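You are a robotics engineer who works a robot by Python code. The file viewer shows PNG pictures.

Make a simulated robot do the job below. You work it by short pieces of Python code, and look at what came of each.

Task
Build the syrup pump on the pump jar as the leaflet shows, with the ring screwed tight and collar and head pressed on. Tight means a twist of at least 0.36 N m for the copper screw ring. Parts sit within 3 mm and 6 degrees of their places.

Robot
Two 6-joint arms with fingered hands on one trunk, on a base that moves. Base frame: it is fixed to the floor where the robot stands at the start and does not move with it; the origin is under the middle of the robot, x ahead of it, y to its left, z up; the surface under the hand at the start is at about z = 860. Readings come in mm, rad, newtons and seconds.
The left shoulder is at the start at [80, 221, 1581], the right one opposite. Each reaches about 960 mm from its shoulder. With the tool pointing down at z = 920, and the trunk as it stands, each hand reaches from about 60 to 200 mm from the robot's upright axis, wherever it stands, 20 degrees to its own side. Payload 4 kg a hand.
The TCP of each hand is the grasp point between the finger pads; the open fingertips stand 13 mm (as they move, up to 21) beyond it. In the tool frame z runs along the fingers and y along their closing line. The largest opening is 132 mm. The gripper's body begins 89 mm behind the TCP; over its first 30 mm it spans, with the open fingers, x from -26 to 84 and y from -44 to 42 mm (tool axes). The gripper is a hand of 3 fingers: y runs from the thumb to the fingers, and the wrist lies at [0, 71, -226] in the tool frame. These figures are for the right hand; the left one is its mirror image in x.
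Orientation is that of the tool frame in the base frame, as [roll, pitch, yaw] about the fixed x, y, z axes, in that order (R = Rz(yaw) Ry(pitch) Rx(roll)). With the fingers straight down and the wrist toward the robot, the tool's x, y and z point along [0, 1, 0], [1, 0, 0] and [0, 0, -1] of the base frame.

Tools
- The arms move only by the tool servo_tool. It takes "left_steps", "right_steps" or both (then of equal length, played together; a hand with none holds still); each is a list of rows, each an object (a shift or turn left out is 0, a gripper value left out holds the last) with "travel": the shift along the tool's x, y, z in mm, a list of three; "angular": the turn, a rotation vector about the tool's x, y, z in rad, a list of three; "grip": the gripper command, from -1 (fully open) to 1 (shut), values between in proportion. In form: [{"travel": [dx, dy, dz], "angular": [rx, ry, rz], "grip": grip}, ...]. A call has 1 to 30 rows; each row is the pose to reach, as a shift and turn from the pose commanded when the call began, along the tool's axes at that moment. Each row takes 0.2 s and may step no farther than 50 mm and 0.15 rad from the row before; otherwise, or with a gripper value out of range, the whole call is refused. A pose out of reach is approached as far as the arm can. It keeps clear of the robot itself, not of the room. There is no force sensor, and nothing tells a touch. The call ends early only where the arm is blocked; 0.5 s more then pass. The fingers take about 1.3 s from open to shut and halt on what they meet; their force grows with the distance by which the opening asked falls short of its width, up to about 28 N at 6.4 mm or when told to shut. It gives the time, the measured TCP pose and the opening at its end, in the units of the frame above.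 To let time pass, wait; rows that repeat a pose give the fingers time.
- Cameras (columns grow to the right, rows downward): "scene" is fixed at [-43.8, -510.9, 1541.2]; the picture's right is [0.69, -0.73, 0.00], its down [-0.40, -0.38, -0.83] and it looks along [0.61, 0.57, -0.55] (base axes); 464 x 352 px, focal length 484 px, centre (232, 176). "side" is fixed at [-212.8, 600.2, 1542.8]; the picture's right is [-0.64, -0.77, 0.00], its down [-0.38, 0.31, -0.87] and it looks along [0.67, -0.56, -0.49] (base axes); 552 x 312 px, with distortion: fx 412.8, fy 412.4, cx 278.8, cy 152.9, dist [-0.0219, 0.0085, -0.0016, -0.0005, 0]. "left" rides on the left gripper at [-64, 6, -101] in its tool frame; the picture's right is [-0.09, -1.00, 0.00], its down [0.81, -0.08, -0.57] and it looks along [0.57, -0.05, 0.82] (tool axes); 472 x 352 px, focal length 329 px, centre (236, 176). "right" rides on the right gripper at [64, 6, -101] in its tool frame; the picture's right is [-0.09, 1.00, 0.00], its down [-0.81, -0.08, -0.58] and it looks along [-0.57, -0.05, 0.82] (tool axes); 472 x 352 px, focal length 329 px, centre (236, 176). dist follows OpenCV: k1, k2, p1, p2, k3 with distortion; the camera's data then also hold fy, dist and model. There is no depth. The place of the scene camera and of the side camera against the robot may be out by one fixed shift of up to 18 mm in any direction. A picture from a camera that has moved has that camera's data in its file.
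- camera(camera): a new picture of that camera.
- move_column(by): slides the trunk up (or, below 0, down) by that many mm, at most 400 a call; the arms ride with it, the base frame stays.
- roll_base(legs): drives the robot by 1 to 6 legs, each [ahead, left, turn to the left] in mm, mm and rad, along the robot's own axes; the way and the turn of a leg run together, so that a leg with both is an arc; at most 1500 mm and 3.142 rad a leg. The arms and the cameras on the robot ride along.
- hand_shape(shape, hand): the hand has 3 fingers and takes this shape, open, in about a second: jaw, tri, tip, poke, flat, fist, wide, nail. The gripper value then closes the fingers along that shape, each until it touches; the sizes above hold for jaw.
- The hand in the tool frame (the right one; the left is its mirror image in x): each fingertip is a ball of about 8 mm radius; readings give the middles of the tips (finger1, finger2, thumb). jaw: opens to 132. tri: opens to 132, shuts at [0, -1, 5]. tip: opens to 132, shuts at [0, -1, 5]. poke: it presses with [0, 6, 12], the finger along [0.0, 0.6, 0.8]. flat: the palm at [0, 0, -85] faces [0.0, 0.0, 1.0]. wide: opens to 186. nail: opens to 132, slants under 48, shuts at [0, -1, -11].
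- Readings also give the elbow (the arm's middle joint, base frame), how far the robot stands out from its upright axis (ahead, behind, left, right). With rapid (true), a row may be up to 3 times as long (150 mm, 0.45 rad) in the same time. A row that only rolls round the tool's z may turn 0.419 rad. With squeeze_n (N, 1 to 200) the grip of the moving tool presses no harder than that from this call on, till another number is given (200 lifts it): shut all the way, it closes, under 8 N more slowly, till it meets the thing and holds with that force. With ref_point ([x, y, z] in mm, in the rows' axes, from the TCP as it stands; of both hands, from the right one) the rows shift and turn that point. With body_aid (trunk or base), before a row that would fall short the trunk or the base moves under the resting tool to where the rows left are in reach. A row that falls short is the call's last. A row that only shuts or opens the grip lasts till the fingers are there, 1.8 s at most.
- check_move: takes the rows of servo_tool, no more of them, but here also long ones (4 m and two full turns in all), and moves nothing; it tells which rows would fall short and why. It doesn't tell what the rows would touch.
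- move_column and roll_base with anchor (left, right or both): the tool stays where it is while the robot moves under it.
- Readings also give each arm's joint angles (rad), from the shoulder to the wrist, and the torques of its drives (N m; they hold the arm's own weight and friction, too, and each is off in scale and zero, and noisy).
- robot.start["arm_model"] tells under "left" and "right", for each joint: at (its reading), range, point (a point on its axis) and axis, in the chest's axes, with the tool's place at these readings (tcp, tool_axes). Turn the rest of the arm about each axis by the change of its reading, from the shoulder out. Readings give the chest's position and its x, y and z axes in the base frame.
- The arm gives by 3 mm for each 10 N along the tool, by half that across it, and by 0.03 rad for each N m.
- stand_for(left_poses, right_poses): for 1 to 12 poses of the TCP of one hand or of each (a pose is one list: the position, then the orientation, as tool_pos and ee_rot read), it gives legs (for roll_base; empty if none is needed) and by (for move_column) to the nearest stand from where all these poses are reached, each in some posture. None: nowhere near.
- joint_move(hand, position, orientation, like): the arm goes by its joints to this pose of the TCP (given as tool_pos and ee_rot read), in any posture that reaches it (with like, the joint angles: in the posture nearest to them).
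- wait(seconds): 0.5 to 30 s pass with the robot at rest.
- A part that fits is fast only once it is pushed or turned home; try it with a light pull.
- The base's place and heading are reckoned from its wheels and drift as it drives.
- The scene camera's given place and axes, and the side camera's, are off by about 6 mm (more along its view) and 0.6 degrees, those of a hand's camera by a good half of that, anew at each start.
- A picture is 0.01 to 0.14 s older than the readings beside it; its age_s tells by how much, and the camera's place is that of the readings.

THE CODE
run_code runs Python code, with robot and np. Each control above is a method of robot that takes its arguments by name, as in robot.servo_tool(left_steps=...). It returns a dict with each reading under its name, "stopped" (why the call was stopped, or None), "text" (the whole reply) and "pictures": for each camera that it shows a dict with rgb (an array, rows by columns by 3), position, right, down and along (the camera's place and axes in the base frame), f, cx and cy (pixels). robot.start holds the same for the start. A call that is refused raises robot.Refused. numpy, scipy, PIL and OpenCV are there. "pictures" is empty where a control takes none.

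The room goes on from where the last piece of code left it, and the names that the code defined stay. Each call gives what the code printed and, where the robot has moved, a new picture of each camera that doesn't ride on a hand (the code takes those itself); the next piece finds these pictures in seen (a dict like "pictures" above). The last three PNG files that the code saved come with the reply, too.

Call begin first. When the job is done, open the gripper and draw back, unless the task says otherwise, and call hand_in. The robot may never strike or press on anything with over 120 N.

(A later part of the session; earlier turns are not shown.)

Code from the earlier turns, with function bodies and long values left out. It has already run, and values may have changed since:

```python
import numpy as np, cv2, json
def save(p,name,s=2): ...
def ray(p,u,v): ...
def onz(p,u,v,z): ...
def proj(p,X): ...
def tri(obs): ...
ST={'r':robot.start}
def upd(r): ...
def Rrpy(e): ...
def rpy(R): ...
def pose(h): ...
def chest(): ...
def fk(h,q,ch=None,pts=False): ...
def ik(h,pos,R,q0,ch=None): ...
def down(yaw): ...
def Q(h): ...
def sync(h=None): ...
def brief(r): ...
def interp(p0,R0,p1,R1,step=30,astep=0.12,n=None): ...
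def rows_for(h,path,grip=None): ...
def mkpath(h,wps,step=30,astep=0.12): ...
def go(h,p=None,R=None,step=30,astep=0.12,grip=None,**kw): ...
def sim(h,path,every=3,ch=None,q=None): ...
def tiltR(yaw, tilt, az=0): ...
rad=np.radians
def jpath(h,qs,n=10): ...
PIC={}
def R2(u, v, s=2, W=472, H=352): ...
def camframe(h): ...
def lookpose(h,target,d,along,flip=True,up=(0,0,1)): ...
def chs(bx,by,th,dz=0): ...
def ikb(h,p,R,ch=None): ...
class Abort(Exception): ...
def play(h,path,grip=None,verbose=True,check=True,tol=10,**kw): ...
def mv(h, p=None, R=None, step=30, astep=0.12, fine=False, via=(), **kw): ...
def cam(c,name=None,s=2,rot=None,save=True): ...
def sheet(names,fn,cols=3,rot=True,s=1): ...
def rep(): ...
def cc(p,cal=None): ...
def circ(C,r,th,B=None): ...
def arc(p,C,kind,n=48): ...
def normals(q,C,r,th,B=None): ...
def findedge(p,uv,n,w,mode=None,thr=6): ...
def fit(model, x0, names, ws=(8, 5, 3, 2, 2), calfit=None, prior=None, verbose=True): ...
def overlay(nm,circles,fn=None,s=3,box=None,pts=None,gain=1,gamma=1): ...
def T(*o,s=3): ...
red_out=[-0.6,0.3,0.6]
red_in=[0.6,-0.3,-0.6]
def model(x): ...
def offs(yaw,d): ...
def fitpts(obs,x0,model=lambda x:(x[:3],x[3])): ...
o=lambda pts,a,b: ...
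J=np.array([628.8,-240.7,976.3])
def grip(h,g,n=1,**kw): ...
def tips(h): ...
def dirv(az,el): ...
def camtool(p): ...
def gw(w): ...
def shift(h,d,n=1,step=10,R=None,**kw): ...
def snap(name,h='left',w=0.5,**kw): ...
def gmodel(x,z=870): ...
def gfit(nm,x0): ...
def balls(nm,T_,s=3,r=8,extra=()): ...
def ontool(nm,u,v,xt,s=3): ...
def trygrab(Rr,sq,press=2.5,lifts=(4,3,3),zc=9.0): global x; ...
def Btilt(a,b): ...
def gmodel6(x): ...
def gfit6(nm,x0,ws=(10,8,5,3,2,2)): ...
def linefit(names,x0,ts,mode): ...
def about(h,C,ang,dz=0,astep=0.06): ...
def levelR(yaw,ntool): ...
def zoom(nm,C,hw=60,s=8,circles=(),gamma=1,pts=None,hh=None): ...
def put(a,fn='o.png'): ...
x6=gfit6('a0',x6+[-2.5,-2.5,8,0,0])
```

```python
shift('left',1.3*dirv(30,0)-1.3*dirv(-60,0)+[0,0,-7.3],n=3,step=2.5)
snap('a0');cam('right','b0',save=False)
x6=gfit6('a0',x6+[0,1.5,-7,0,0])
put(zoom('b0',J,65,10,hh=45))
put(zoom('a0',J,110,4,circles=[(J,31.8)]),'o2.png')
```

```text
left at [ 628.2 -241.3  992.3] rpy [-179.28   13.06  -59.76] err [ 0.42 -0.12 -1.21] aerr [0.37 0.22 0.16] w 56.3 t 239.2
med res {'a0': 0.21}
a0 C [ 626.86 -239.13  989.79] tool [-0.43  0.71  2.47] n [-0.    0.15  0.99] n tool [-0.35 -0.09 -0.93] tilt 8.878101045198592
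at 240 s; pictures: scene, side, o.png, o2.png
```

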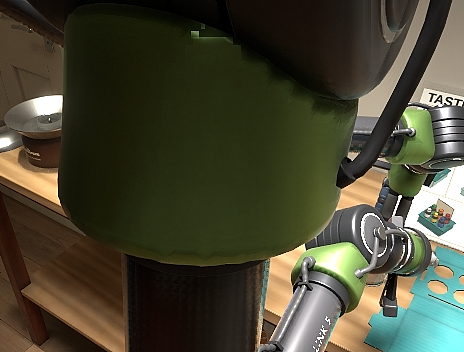

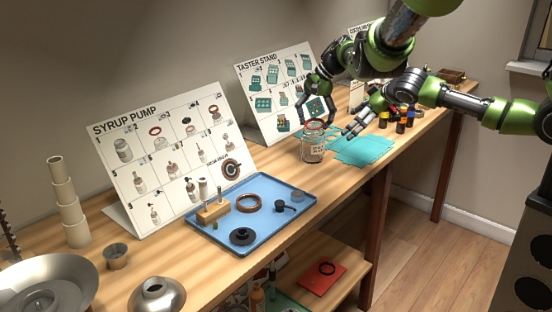

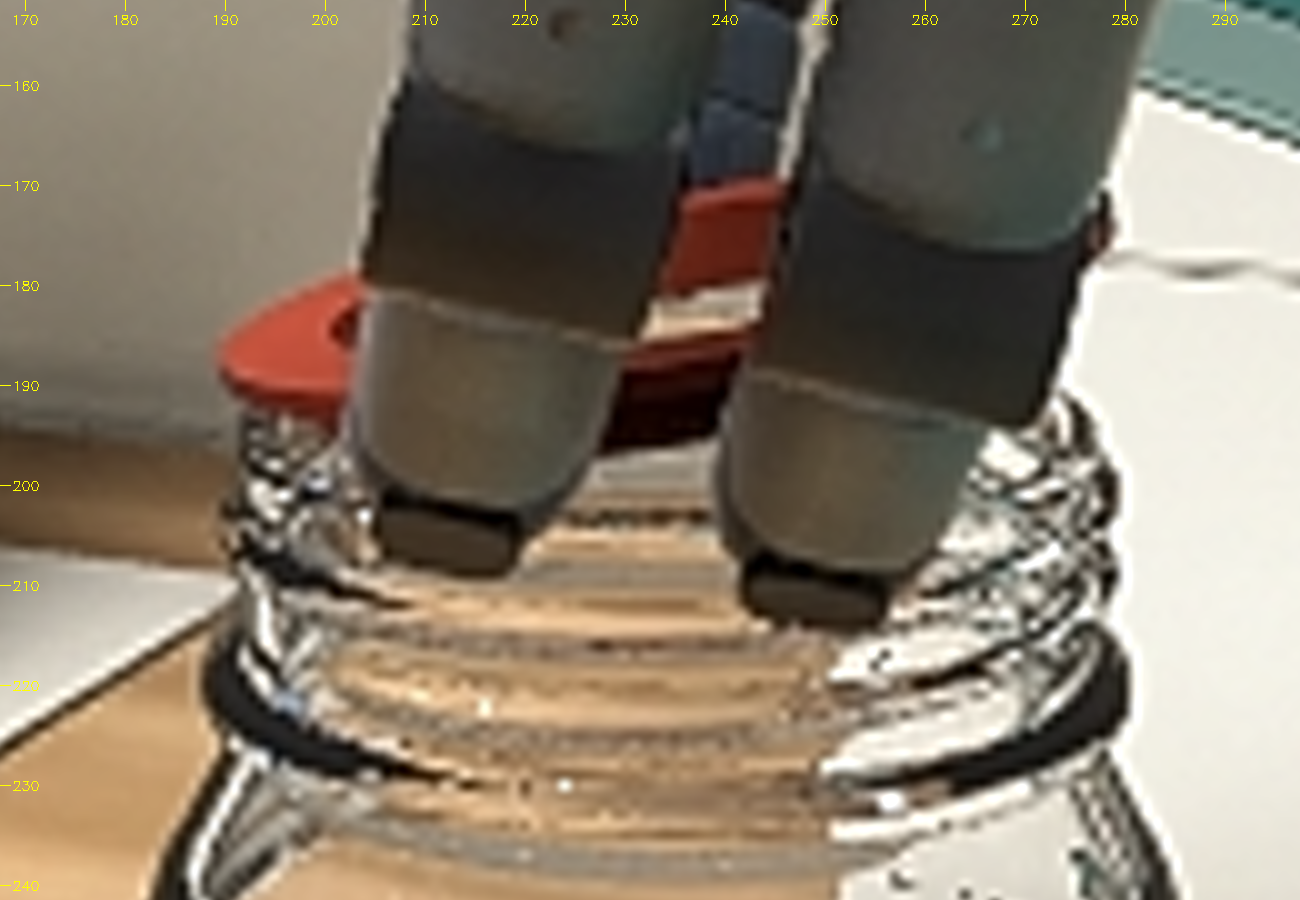

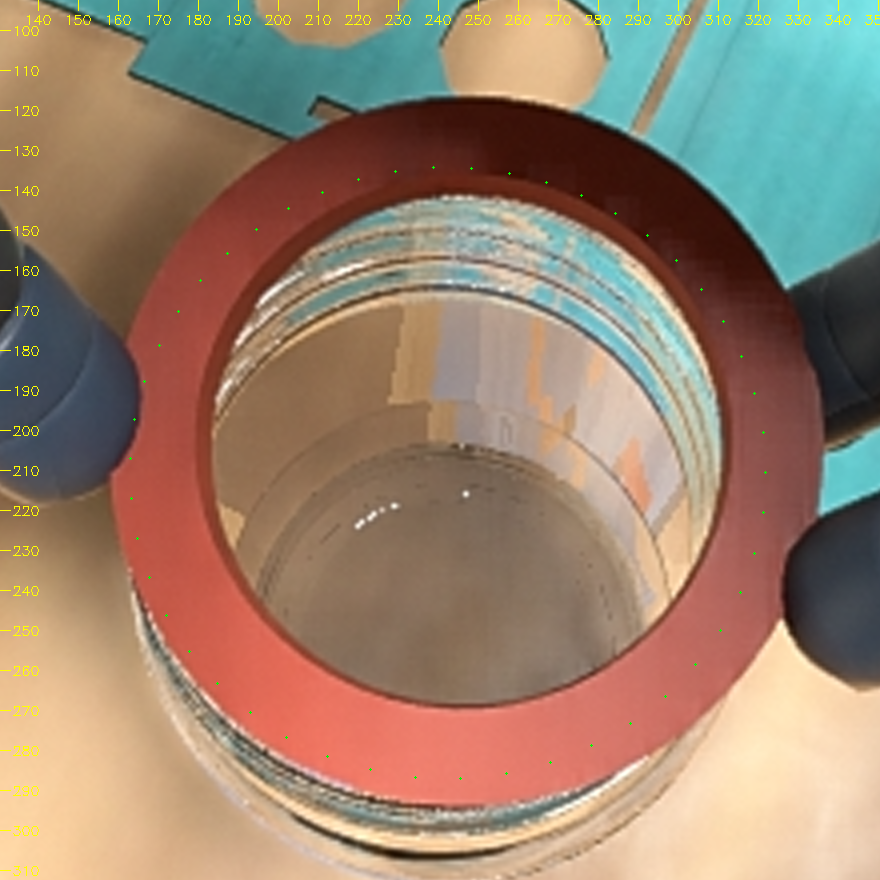

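```python
shift('left',1.5*dirv(30,0),n=3)
snap('a0');x6=gfit6('a0',x6);cam('right','b1',save=False)
grip('left',gw(80));grip('left',gw(80),2)
shift('left',[0,0,25],n=1,step=8)
snap('a1');cam('right','b0',save=False)
x6=gfit6('a1',np.r_[J+[0,0,3],0,0])
put(np.hstack([zoom('b1',J,65,7,hh=45),zoom('b0',J,65,7,hh=45)]))
put(np.hstack([zoom('a0',J,110,4),zoom('a1',J,110,4)]),'o2.png')
```

```text
left at [ 630.3 -239.5  994.2] rpy [-179.28   13.06  -59.76] err [1.22 0.93 0.69] aerr [0.37 0.22 0.16] w 56.7 t 240.4
med res {'a0': 0.19}
a0 C [ 627.5  -239.51  991.42] tool [-0.33  0.96  2.36] n [-0.    0.14  0.99] n tool [-0.34 -0.08 -0.94] tilt 7.8371434073301804
left at [ 630.2 -240.1 1020.1] rpy [-179.28   13.06  -59.76] err [1.12 0.33 1.59] aerr [0.37 0.22 0.16] w 80.2 t 244.0
med res {'a1': 0.17}
a1 C [ 628.41 -237.94  981.43] tool [ 7.53  1.12 36.7 ] n [0.01 0.   1.  ] n tool [-0.22 -0.03 -0.97] tilt 0.8078715691756592
at 244 s; pictures: scene, side, o.png, o2.png
```

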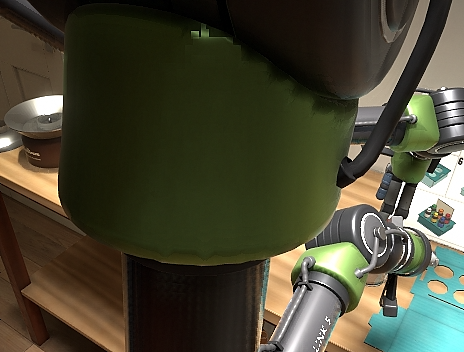

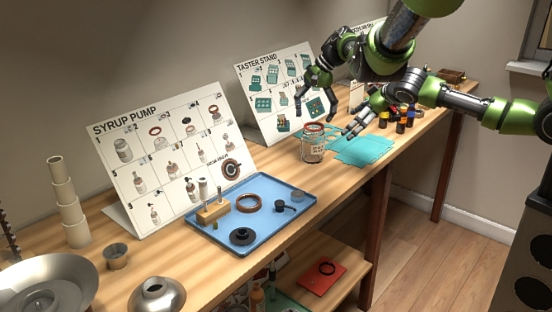

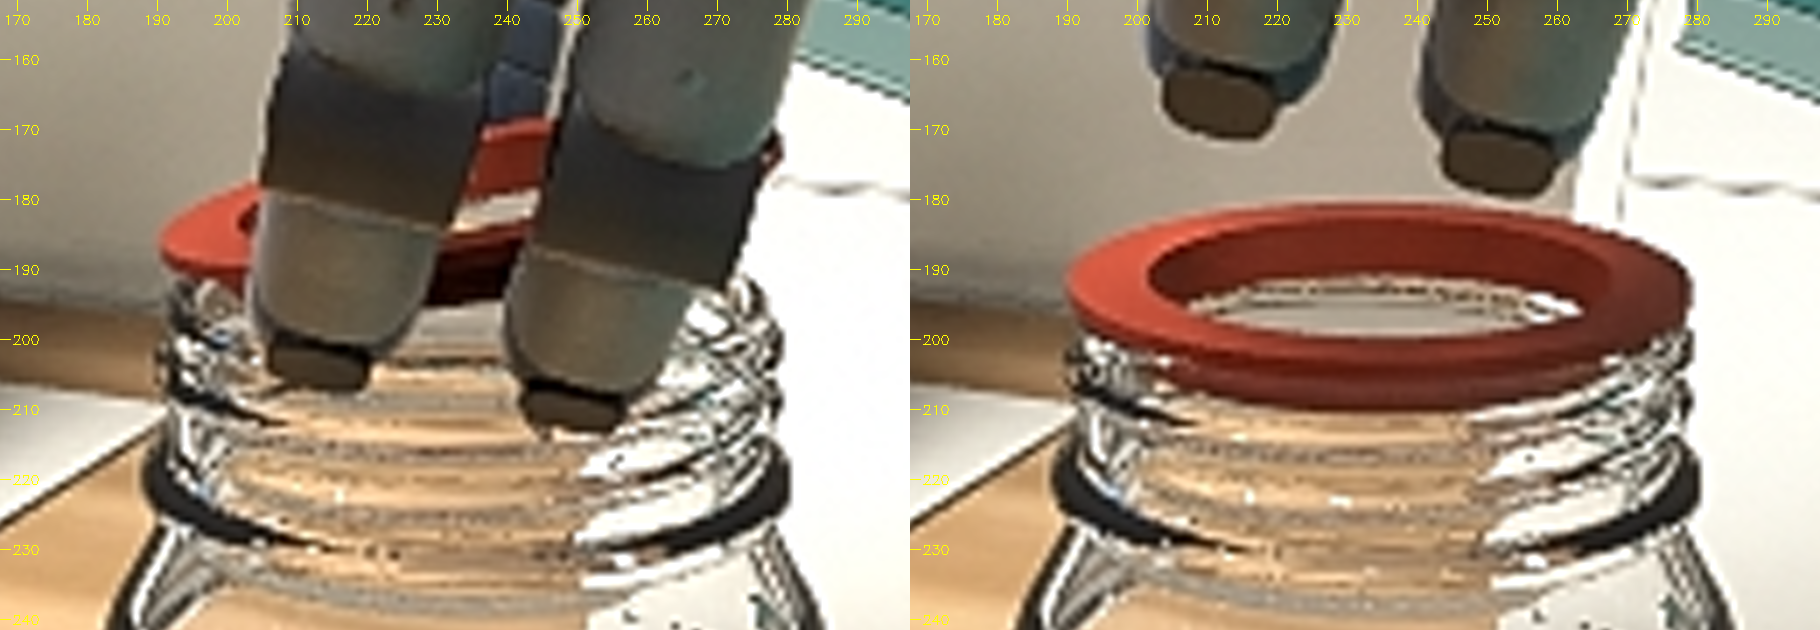

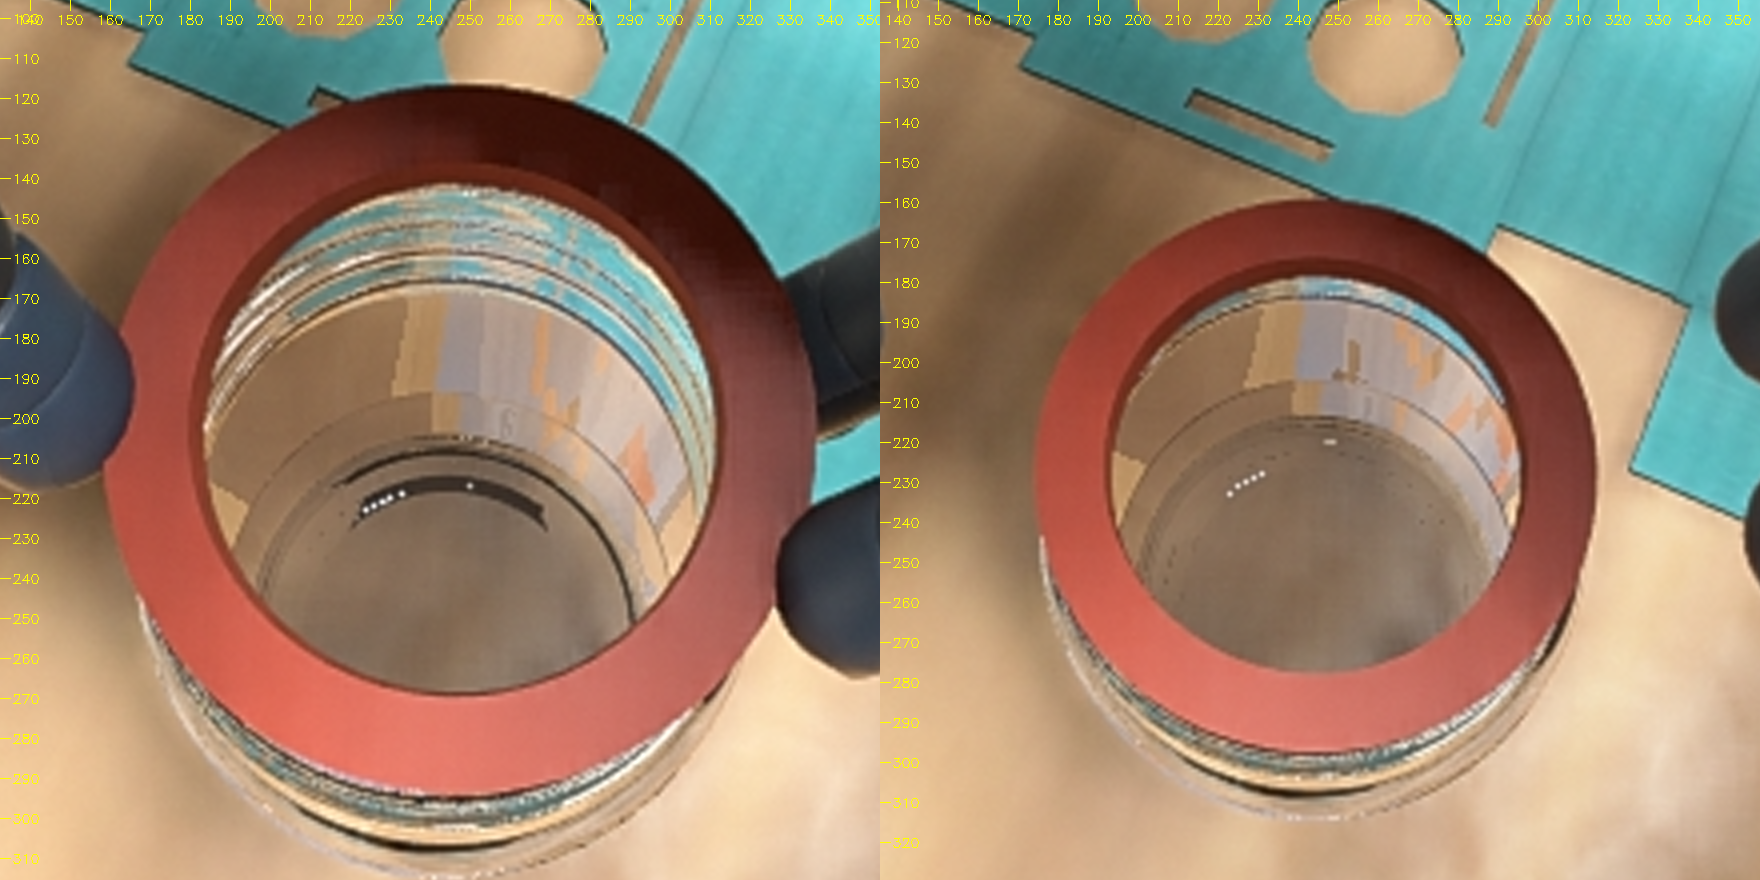

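```python
ns=[]
for i,(yaw,dd,dz) in enumerate(((-60,0,30),(-45,10,22),(-30,0,35),(-85,0,28))):
    mv('left',J+offs(rad(yaw),dd)+[0,0,dz+5],down(rad(yaw)));snap(f'k{i}');ns.append(f'k{i}')
    x=fit(lambda x:gmodel(x,x[2]),J+[0,0,4],[f'k{i}'],verbose=False);print(x)
JG=fit(lambda x:gmodel(x,x[2]),J+[0,0,4],ns+['a1']);print(JG)
cam('right','b0',save=False)
xb=fit(lambda x:gmodel(x,x[2])[:2],JG,['b0']);print('right cam',xb)
mv('left',[560,-100,1040],down(rad(-50)))
mv('left',[430,150,990],down(rad(-20)));snap('d0')
mv('left',[440,190,940],down(rad(-50)));snap('d1')
mv('left',[420,172,925],tiltR(rad(0),rad(20)));snap('d2')
sheet(['d0','d1','d2'],'o.png',3,s=1.4)
```

```text
left at [ 628.9 -240.3 1010. ] rpy [179.91  -0.06 -60.05] err [ 0.1  0.4 -1.3] aerr [-0.1   0.05 -0.05] w 80.2 t 245.4
[ 627.83 -240.28  979.6 ]
left at [ 622.4 -233.5 1002.8] rpy [-179.91   -0.06  -45.21] err [ 0.67  0.13 -0.5 ] aerr [ 0.02 -0.11 -0.21] w 80.2 t 247.0
[ 627.67 -239.71  980.18]
left at [ 629.  -240.5 1015.9] rpy [179.85  -0.17 -30.02] err [ 0.2  0.2 -0.4] aerr [-0.21 -0.07 -0.02] w 80.2 t 248.6
[ 627.96 -239.53  979.79]
left at [ 628.1 -239.7 1009.6] rpy [-179.97    0.06  -84.91] err [-0.7  1.   0.3] aerr [ 0.06 -0.03  0.09] w 80.2 t 251.3
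[ 627.35 -238.04  979.68]
med res {'k0': 0.55, 'k1': 0.14, 'k2': 0.39, 'k3': 1.23, 'a1': 1.01}
[ 627.76 -239.72  980.1 ]
med res {'b0': 0.15}
right cam [ 632.65 -239.12  980.21]
left at [ 560.9  -99.9 1039.9] rpy [179.97  -0.17 -50.02] err [ 0.9  0.1 -0.1] aerr [-0.15 -0.08 -0.02] w 80.2 t 253.7
left at [430.1 150.5 986.5] rpy [-179.68    0.23  -20.28] err [ 0.1  0.5 -3.5] aerr [ 0.38  0.1  -0.28] w 80.2 t 256.9
left at [439.8 188.1 942.9] rpy [179.56  -0.06 -49.68] err [-0.2 -1.9  2.9] aerr [-0.32  0.3   0.32] w 80.2 t 258.9
left at [420.5 172.8 924.7] rpy [-179.85  -19.94   -0.34] err [ 0.5  0.8 -0.3] aerr [ 0.14  0.06 -0.29] w 80.2 t 261.6
at 262 s; pictures: scene, side, o.png
```

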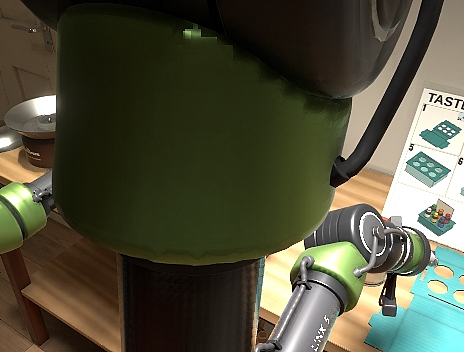

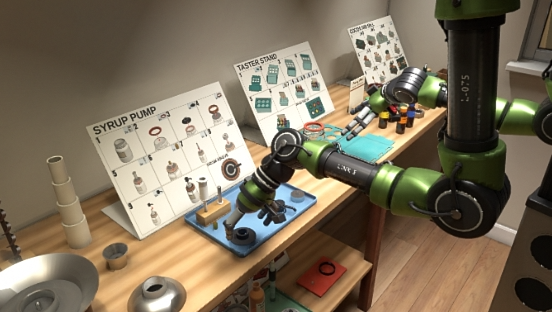

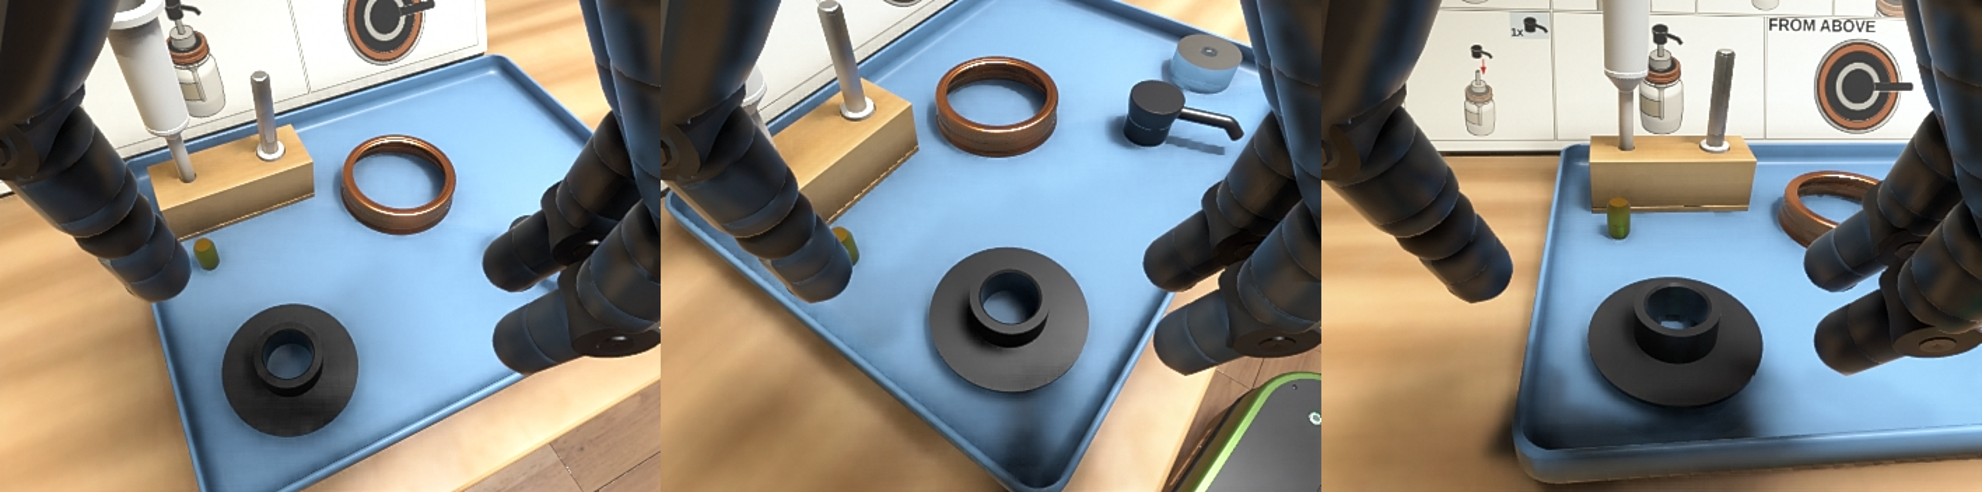

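```python
J=np.array([627.8,-239.7,980.0])
print(T(('d0',289*3/1.4,370*3/1.4),('d1',(1009-661)*3/1.4,320*3/1.4),('t5',617,672)))
print(T(('d0',288*3/1.4,353*3/1.4),('d1',(1008-661)*3/1.4,297*3/1.4),('t5',613,635),('d2',(1676-1322)*3/1.4,305*3/1.4)))
br=[0.33,0.33,0.33];dk=[-0.33,-0.33,-0.33]
def lmodel(x):
    return [(x[:3],x[3],'far',br),([x[0],x[1],x[2]-x[4]],x[3],'near',br),([x[0],x[1],x[2]+x[5]],x[6],(120,240),None),([x[0],x[1],x[2]+x[5]],x[7],'all',None)]
XL=fit(lmodel,[453,168,867,32.5,2,14,15,11.3],['t5','d0','d1','d2'],ws=(8,5,3,2));print(XL)
put(np.hstack([zoom(n,XL[:3],70,4,circles=lmodel(XL),gamma=0.5) for n in ('t5','d1','d2')]))
def rmodel(x):
    return [(x[:3],x[3],'far',red_out),([x[0],x[1],x[2]],x[4],'near',red_in),([x[0],x[1],x[2]-x[5]],x[6],(120,240),red_out),([x[0],x[1],x[2]-x[5]],x[7],(-50,50),red_in)]
XR=fit(rmodel,[551,77,879,35,29,16,37,35],['t1','t4','t6','t5','d0','d1','c7','c3'],ws=(8,5,3,2));print(XR)
put(np.hstack([zoom(n,XR[:3],70,4,circles=rmodel(XR),gamma=0.8) for n in ('t6','d1','c3')]),'o2.png')
```

```text
(array([452.37, 168.21, 865.8 ]), [array([-0.5, -0.3]), array([0.3, 0.2]), array([0.4, 0.1])])
(array([453.72, 167.65, 883.19]), [array([ 0.2, -0.8]), array([-0.8,  0.1]), array([0.1, 2. ]), array([ 0.3, -1.3])])
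med res {'t5': 0.39, 'd0': 0.28, 'd1': 0.23, 'd2': 0.78}
[453.09 167.41 870.5   32.99   1.65  14.28  16.11  12.1 ]
med res {'t1': 0.47, 't4': 0.15, 't6': 0.87, 't5': 0.31, 'd0': 0.23, 'd1': 0.26, 'c7': 0.82, 'c3': 0.46}
[552.54  76.83 879.42  34.07  28.99  15.82  36.28  34.39]
at 262 s; pictures: o.png, o2.png
```

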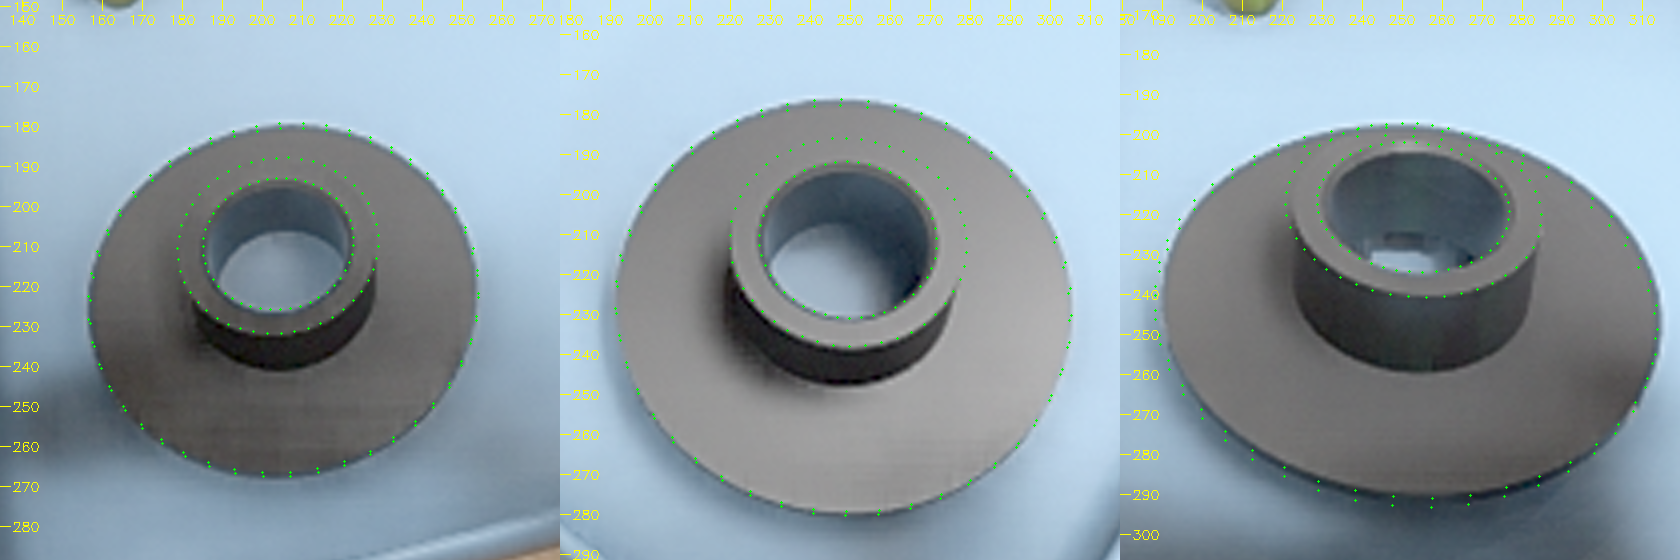

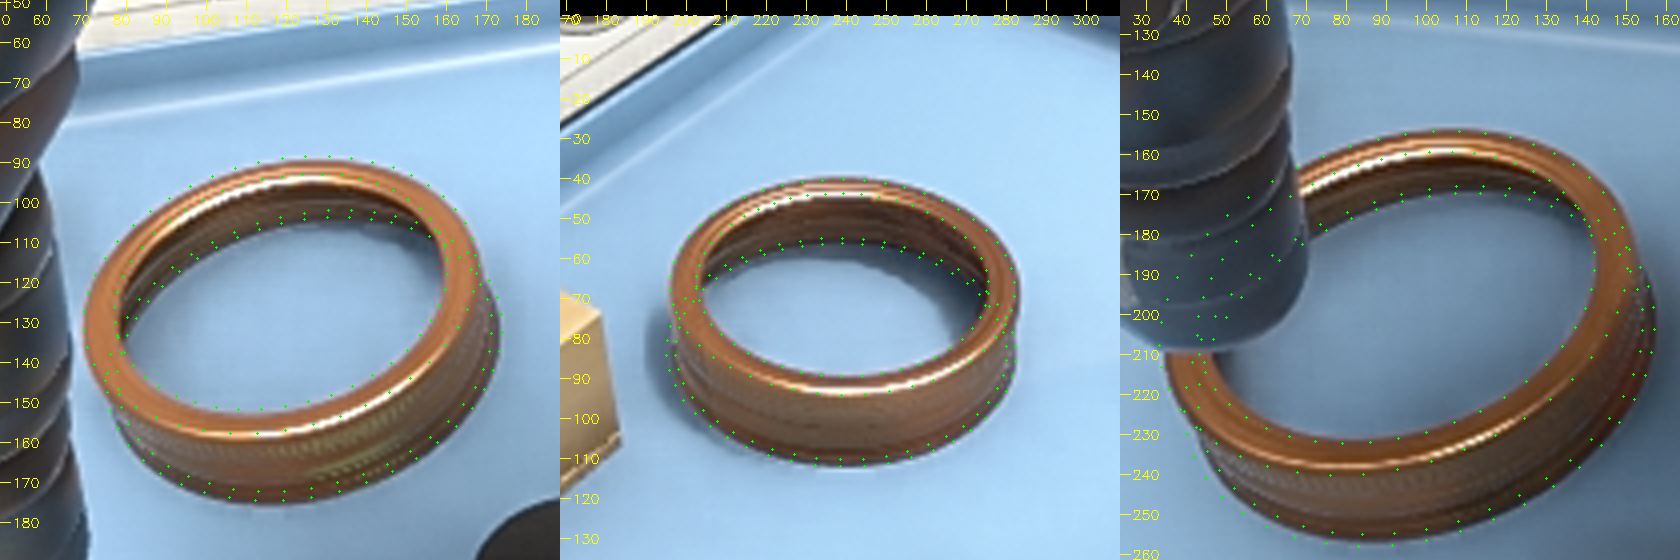

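```python
def lm(x):
    B=Btilt(*x[3:5]) if len(x)>3 else np.eye(3);C=np.array(x[:3]);n=B[:,2]
    return [(C,33.0,'far',br,None,B),(C-1.65*n,33.0,'near',br,None,B),(C+14.3*n,16.1,(130,230),dk,None,B),(C+14.3*n,12.1,(130,230),None,None,B)]
def pfit(model,nm,x0,ws=(6,4,3,2),lab=''):
    x=fit(model,x0,[nm],ws=ws,verbose=False);p=PIC[nm]
    s=f'{nm} {lab} {x}'
    if p['hand']=='left':
        P,R=camtool(p);t=R.T@(x[:3]-P);s+=f' tool {t}'
    else: t=None
    if len(x)==5:
        n=Btilt(*x[3:5])[:,2];s+=f' n {n} tilt {np.degrees(np.arccos(n[2])):.1f}'
    print(s);return x,t
Rl=down(rad(-50))
grip('left',gw(48),squeeze_n=30)
mv('left',[453.1,167.4,935],Rl);mv('left',[453.1,167.4,905],Rl,step=12)
snap('a0');x,t=pfit(lm,'a0',XL[:3])
shift('left',Rl@(t-[0,1.1,20]),n=2,step=4)
snap('a0');x,t=pfit(lm,'a0',x)
put(overlay('a0',lm(x),s=2,gamma=0.6))
```

```text
left at [453.7 168.5 934.9] rpy [-179.85    0.34  -49.9 ] err [ 0.6  1.1 -0.1] aerr [0.36 0.11 0.09] w 47.8 t 265.6
left at [452.4 165.1 905.1] rpy [-179.97   -0.29  -49.68] err [-0.7 -2.3  0.1] aerr [-0.2  -0.21  0.32] w 47.8 t 266.7
a0  [453.12 167.68 868.71] tool [ 0.47 -1.46 35.62]
left at [454.9 167.5 888.9] rpy [-179.97   -0.4   -49.68] err [-0.47 -1.18 -0.48] aerr [-0.28 -0.28  0.32] w 47.8 t 268.6
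a0  [453.4  165.63 868.7 ] tool [-0.2   0.34 19.51]
at 269 s; pictures: scene, side, o.png
```

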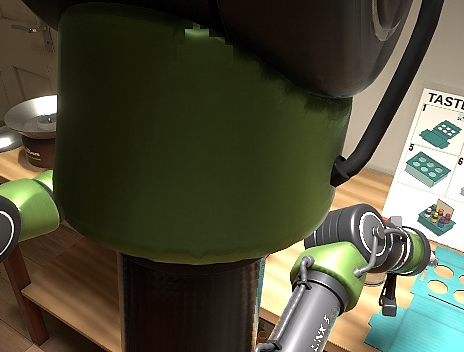

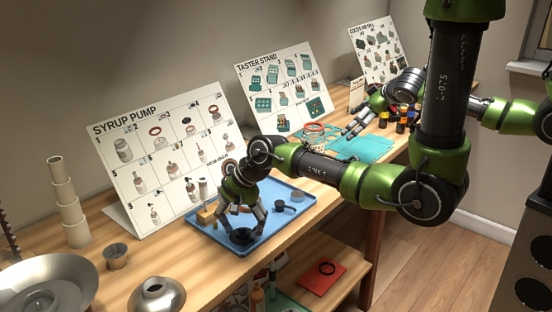

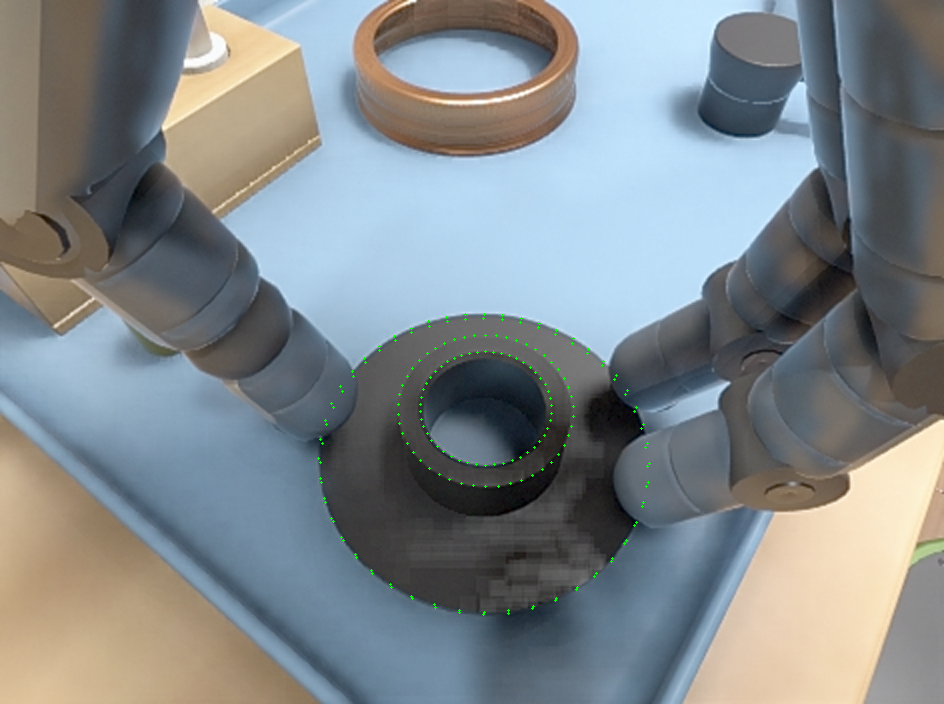

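```python
shift('left',Rl@np.array([-0.2,-0.6,3.2]),n=3,step=2)
snap('a0');x,t=pfit(lm,'a0',x);print(ST['r']['left_joint torques'])
r=grip('left',1,squeeze_n=10);r=grip('left',1,2);print(r['left_gripper_width'],tips('left').tolist())
snap('a1');x,t=pfit(lm,'a1',np.r_[x,0,0])
shift('left',[0,0,10],step=4)
snap('a2');x,t=pfit(lm,'a2',x+[0,0,9,0,0])
snap('a3',w=2);x,t=pfit(lm,'a3',x)
put(np.hstack([overlay('a1',[],s=2,gamma=0.6),overlay('a3',lm(x),s=2,gamma=0.6)]))
```

```text
left at [455.2 169.1 887.1] rpy [-179.97   -0.4   -49.68] err [-0.5  -0.12  0.92] aerr [-0.28 -0.28  0.32] w 47.8 t 269.9
a0  [454.46 167.26 870.36] tool [ 0.71  1.5  17.25]
[-0.42, 5.31, 0.19, 8.85, -0.14, 0.33, 0.08]
25.6 [[-12.5, 20.2, 4.7], [11.9, 21.4, 4.9], [0.1, -20.4, 2.6]]
a1  [454.43 166.94 870.75   0.7   -0.85] tool [ 0.94  1.73 16.86] n [-0.02 -0.01  1.  ] tilt 1.3
left at [455.  168.5 896.8] rpy [-179.97   -0.4   -49.68] err [-0.7  -0.72  0.62] aerr [-0.28 -0.28  0.32] w 25.6 t 274.2
a2  [453.78 167.66 880.13   0.54  -0.85] tool [ 1.12  1.73 17.11] n [-0.02 -0.01  1.  ] tilt 1.2
a3  [453.78 167.67 880.14   0.53  -0.81] tool [ 1.12  1.73 17.1 ] n [-0.02 -0.01  1.  ] tilt 1.1
at 277 s; pictures: scene, side, o.png
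```

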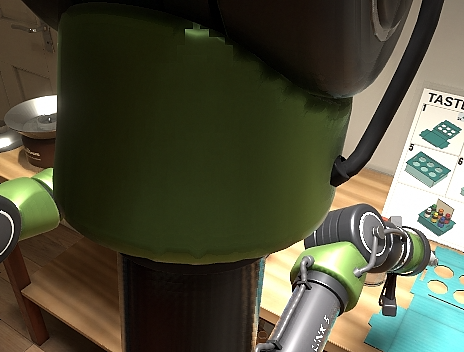

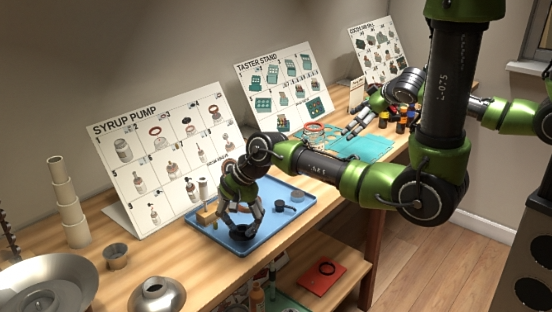

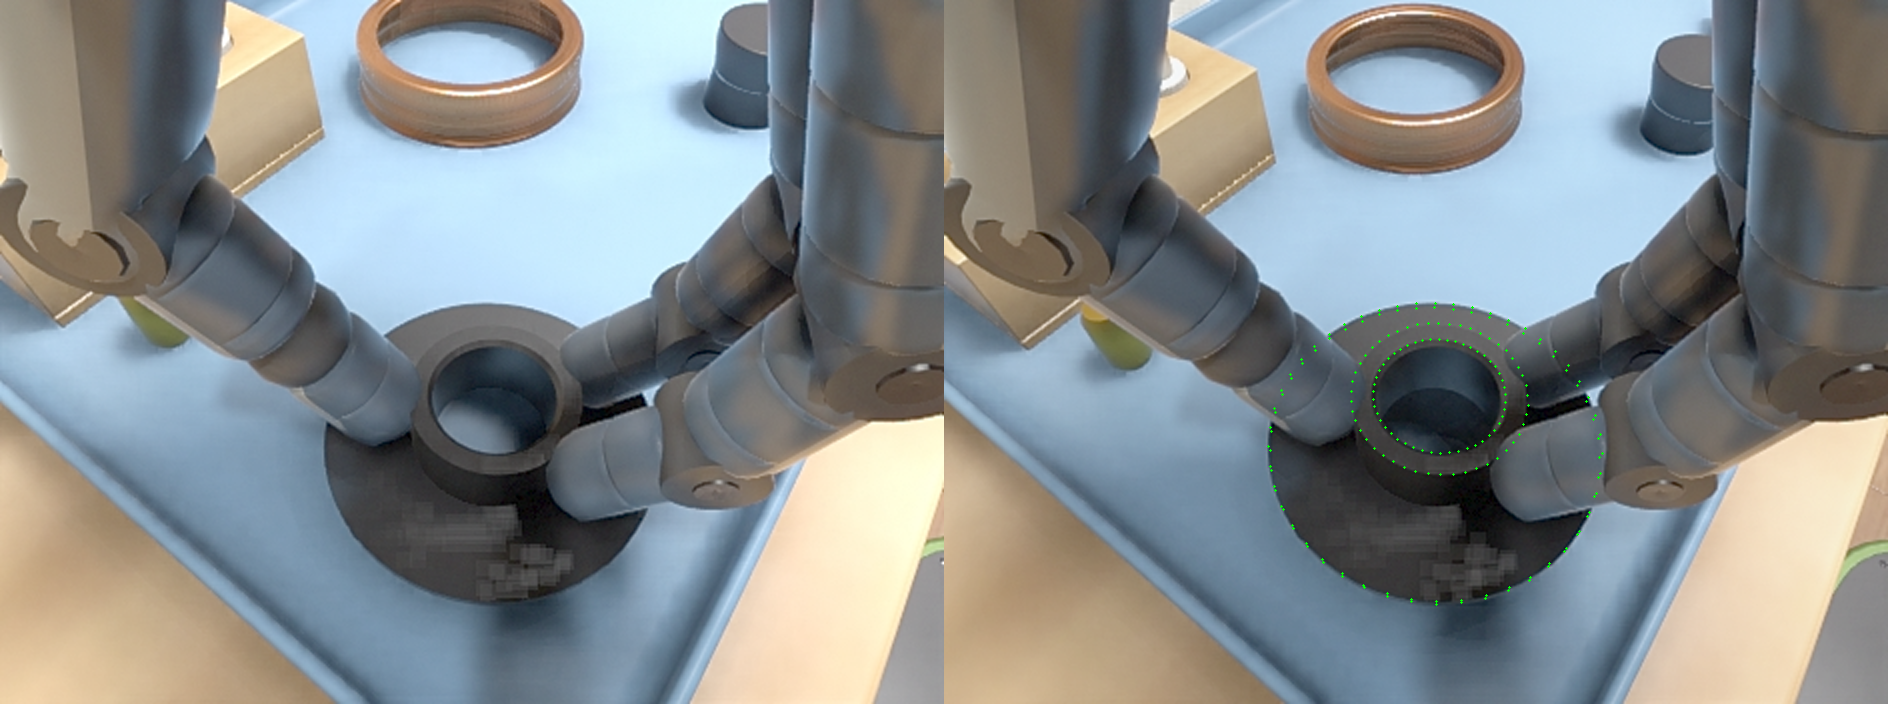

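```python
lt=t.copy()
Rl=down(rad(-55))
mv('left',[455,150,1000],down(rad(-50)),step=20)
mv('left',J+[0,0,40]-Rl@lt,Rl,via=[([540,-80,1040],down(rad(-52)))],step=25)
mv('left',J+[0,0,20]-Rl@lt,Rl,step=8)
snap('a0');cam('right','b0',save=False)
x,t=pfit(lm,'a0',np.r_[J+[0,0,20],0,0])
put(zoom('b0',J+[4,0,8],65,10,hh=45))
put(zoom('a0',J,110,4,circles=[(J,32.3)]),'o2.png')
```

```text
left at [ 453.3  149.6 1000.7] rpy [-179.79    0.17  -50.13] err [-1.7 -0.4  0.7] aerr [ 0.26 -0.05 -0.13] w 25.5 t 278.3
left at [ 628.8 -238.3 1035.2] rpy [179.62  -0.11 -55.12] err [ 0.23 -0.5  -1.9 ] aerr [-0.31  0.24 -0.12] w 25.5 t 283.3
left at [ 629.5 -238.  1017.9] rpy [-179.91    0.    -55.06] err [ 0.93 -0.2   0.8 ] aerr [ 0.05 -0.07 -0.06] w 25.3 t 284.4
a0  [ 629.7  -238.3  1000.8     0.28    0.99] tool [ 1.45  1.13 18.04] n [ 0.02 -0.01  1.  ] tilt 1.2
at 285 s; pictures: scene, side, o.png, o2.png
```

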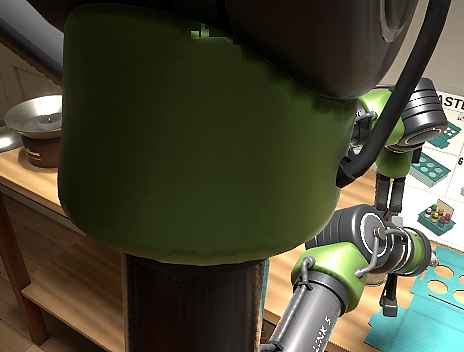

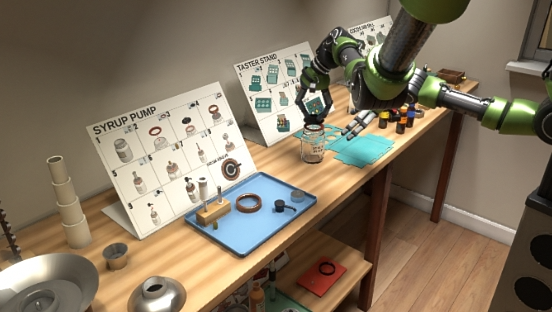

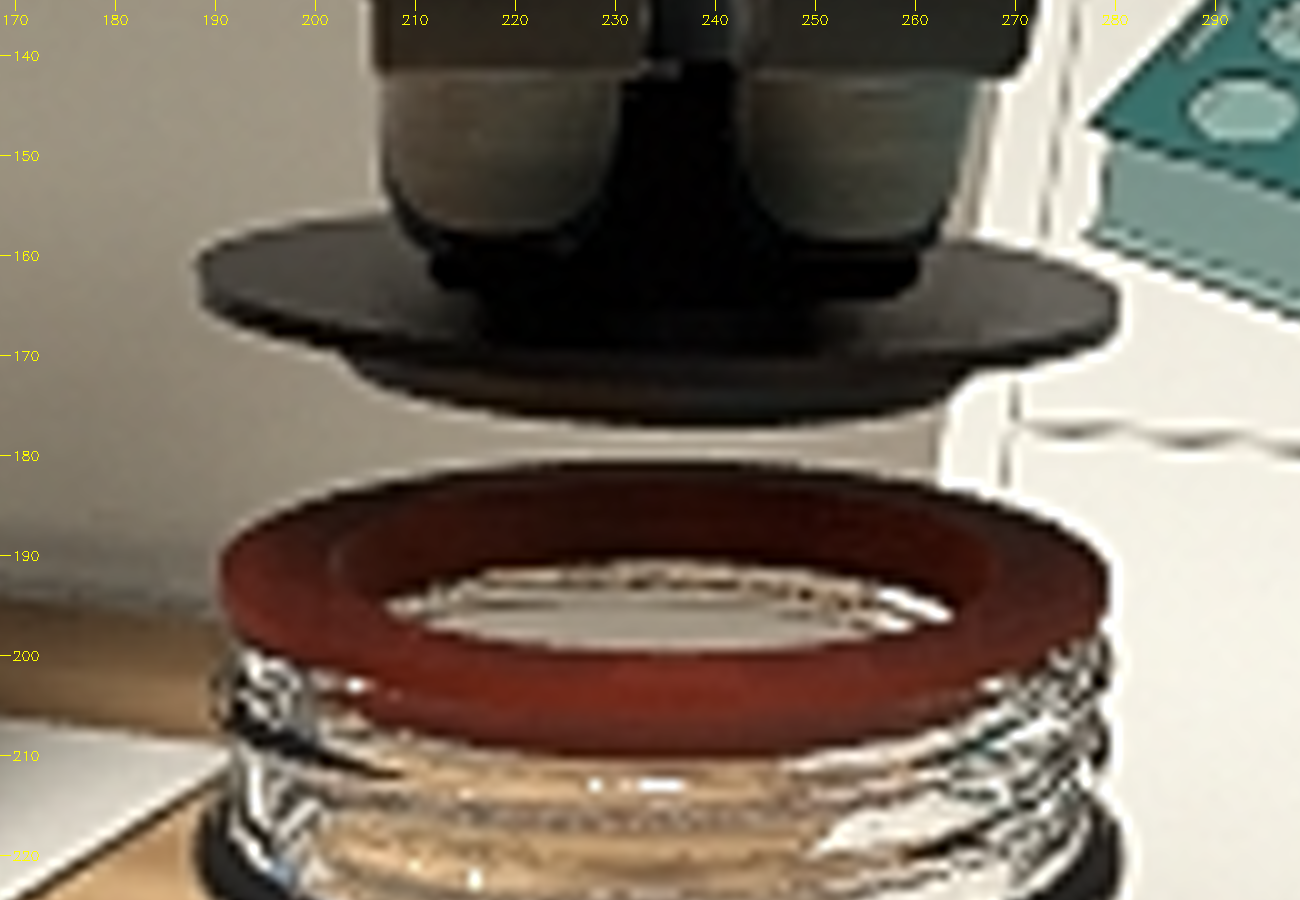

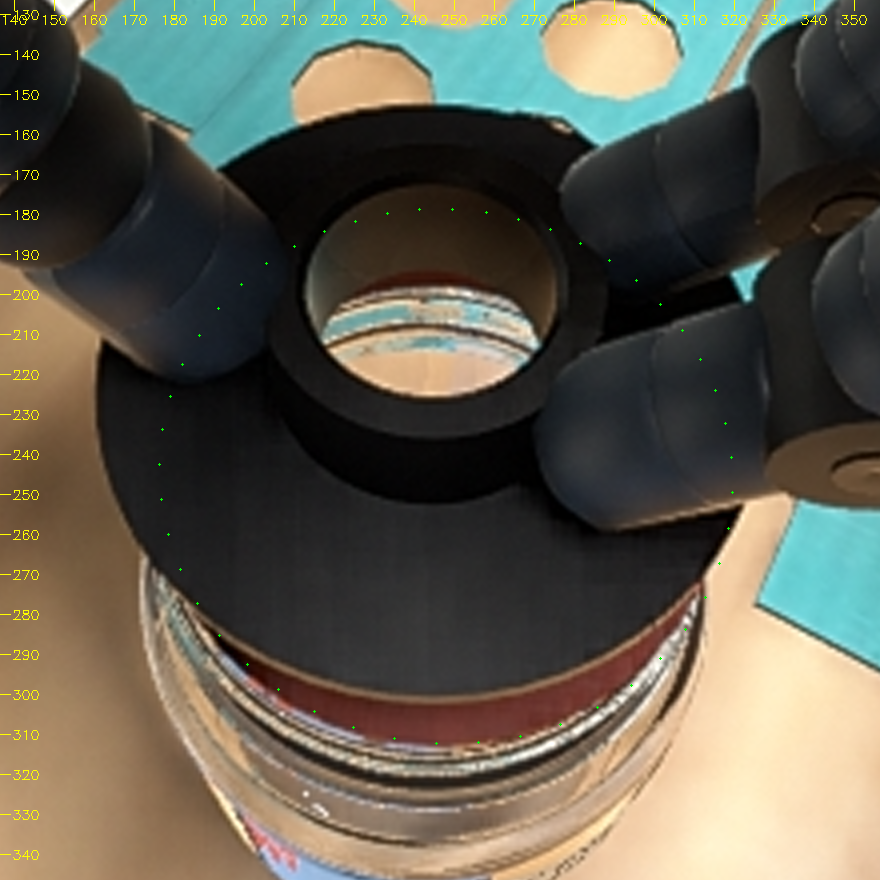

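```python
shift('left',0.4*dirv(-60,0)+0.3*dirv(215,0)+[0,0,-13],n=2,step=4)
snap('a0');cam('right','b1',save=False);x,t=pfit(lm,'a0',x-[0,0,13,0,0]);print(ST['r']['left_joint torques'])
put(zoom('b1',J+[4,0,8],65,10,hh=45))
put(zoom('a0',J,110,4,circles=[(J,32.3)]),'o2.png')
```

```text
left at [ 630.8 -238.2 1004.8] rpy [-179.91    0.11  -55.06] err [2.27 0.11 0.7 ] aerr [ 0.15 -0.01 -0.06] w 25.2 t 286.2
a0  [ 629.07 -239.19  988.18    0.71    1.06] tool [ 0.79  1.1  17.04] n [ 0.02 -0.01  1.  ] tilt 1.5
[-0.24, 18.1, -0.12, 8.81, -0.35, 0.05, 0.1]
at 287 s; pictures: scene, side, o.png, o2.png
```

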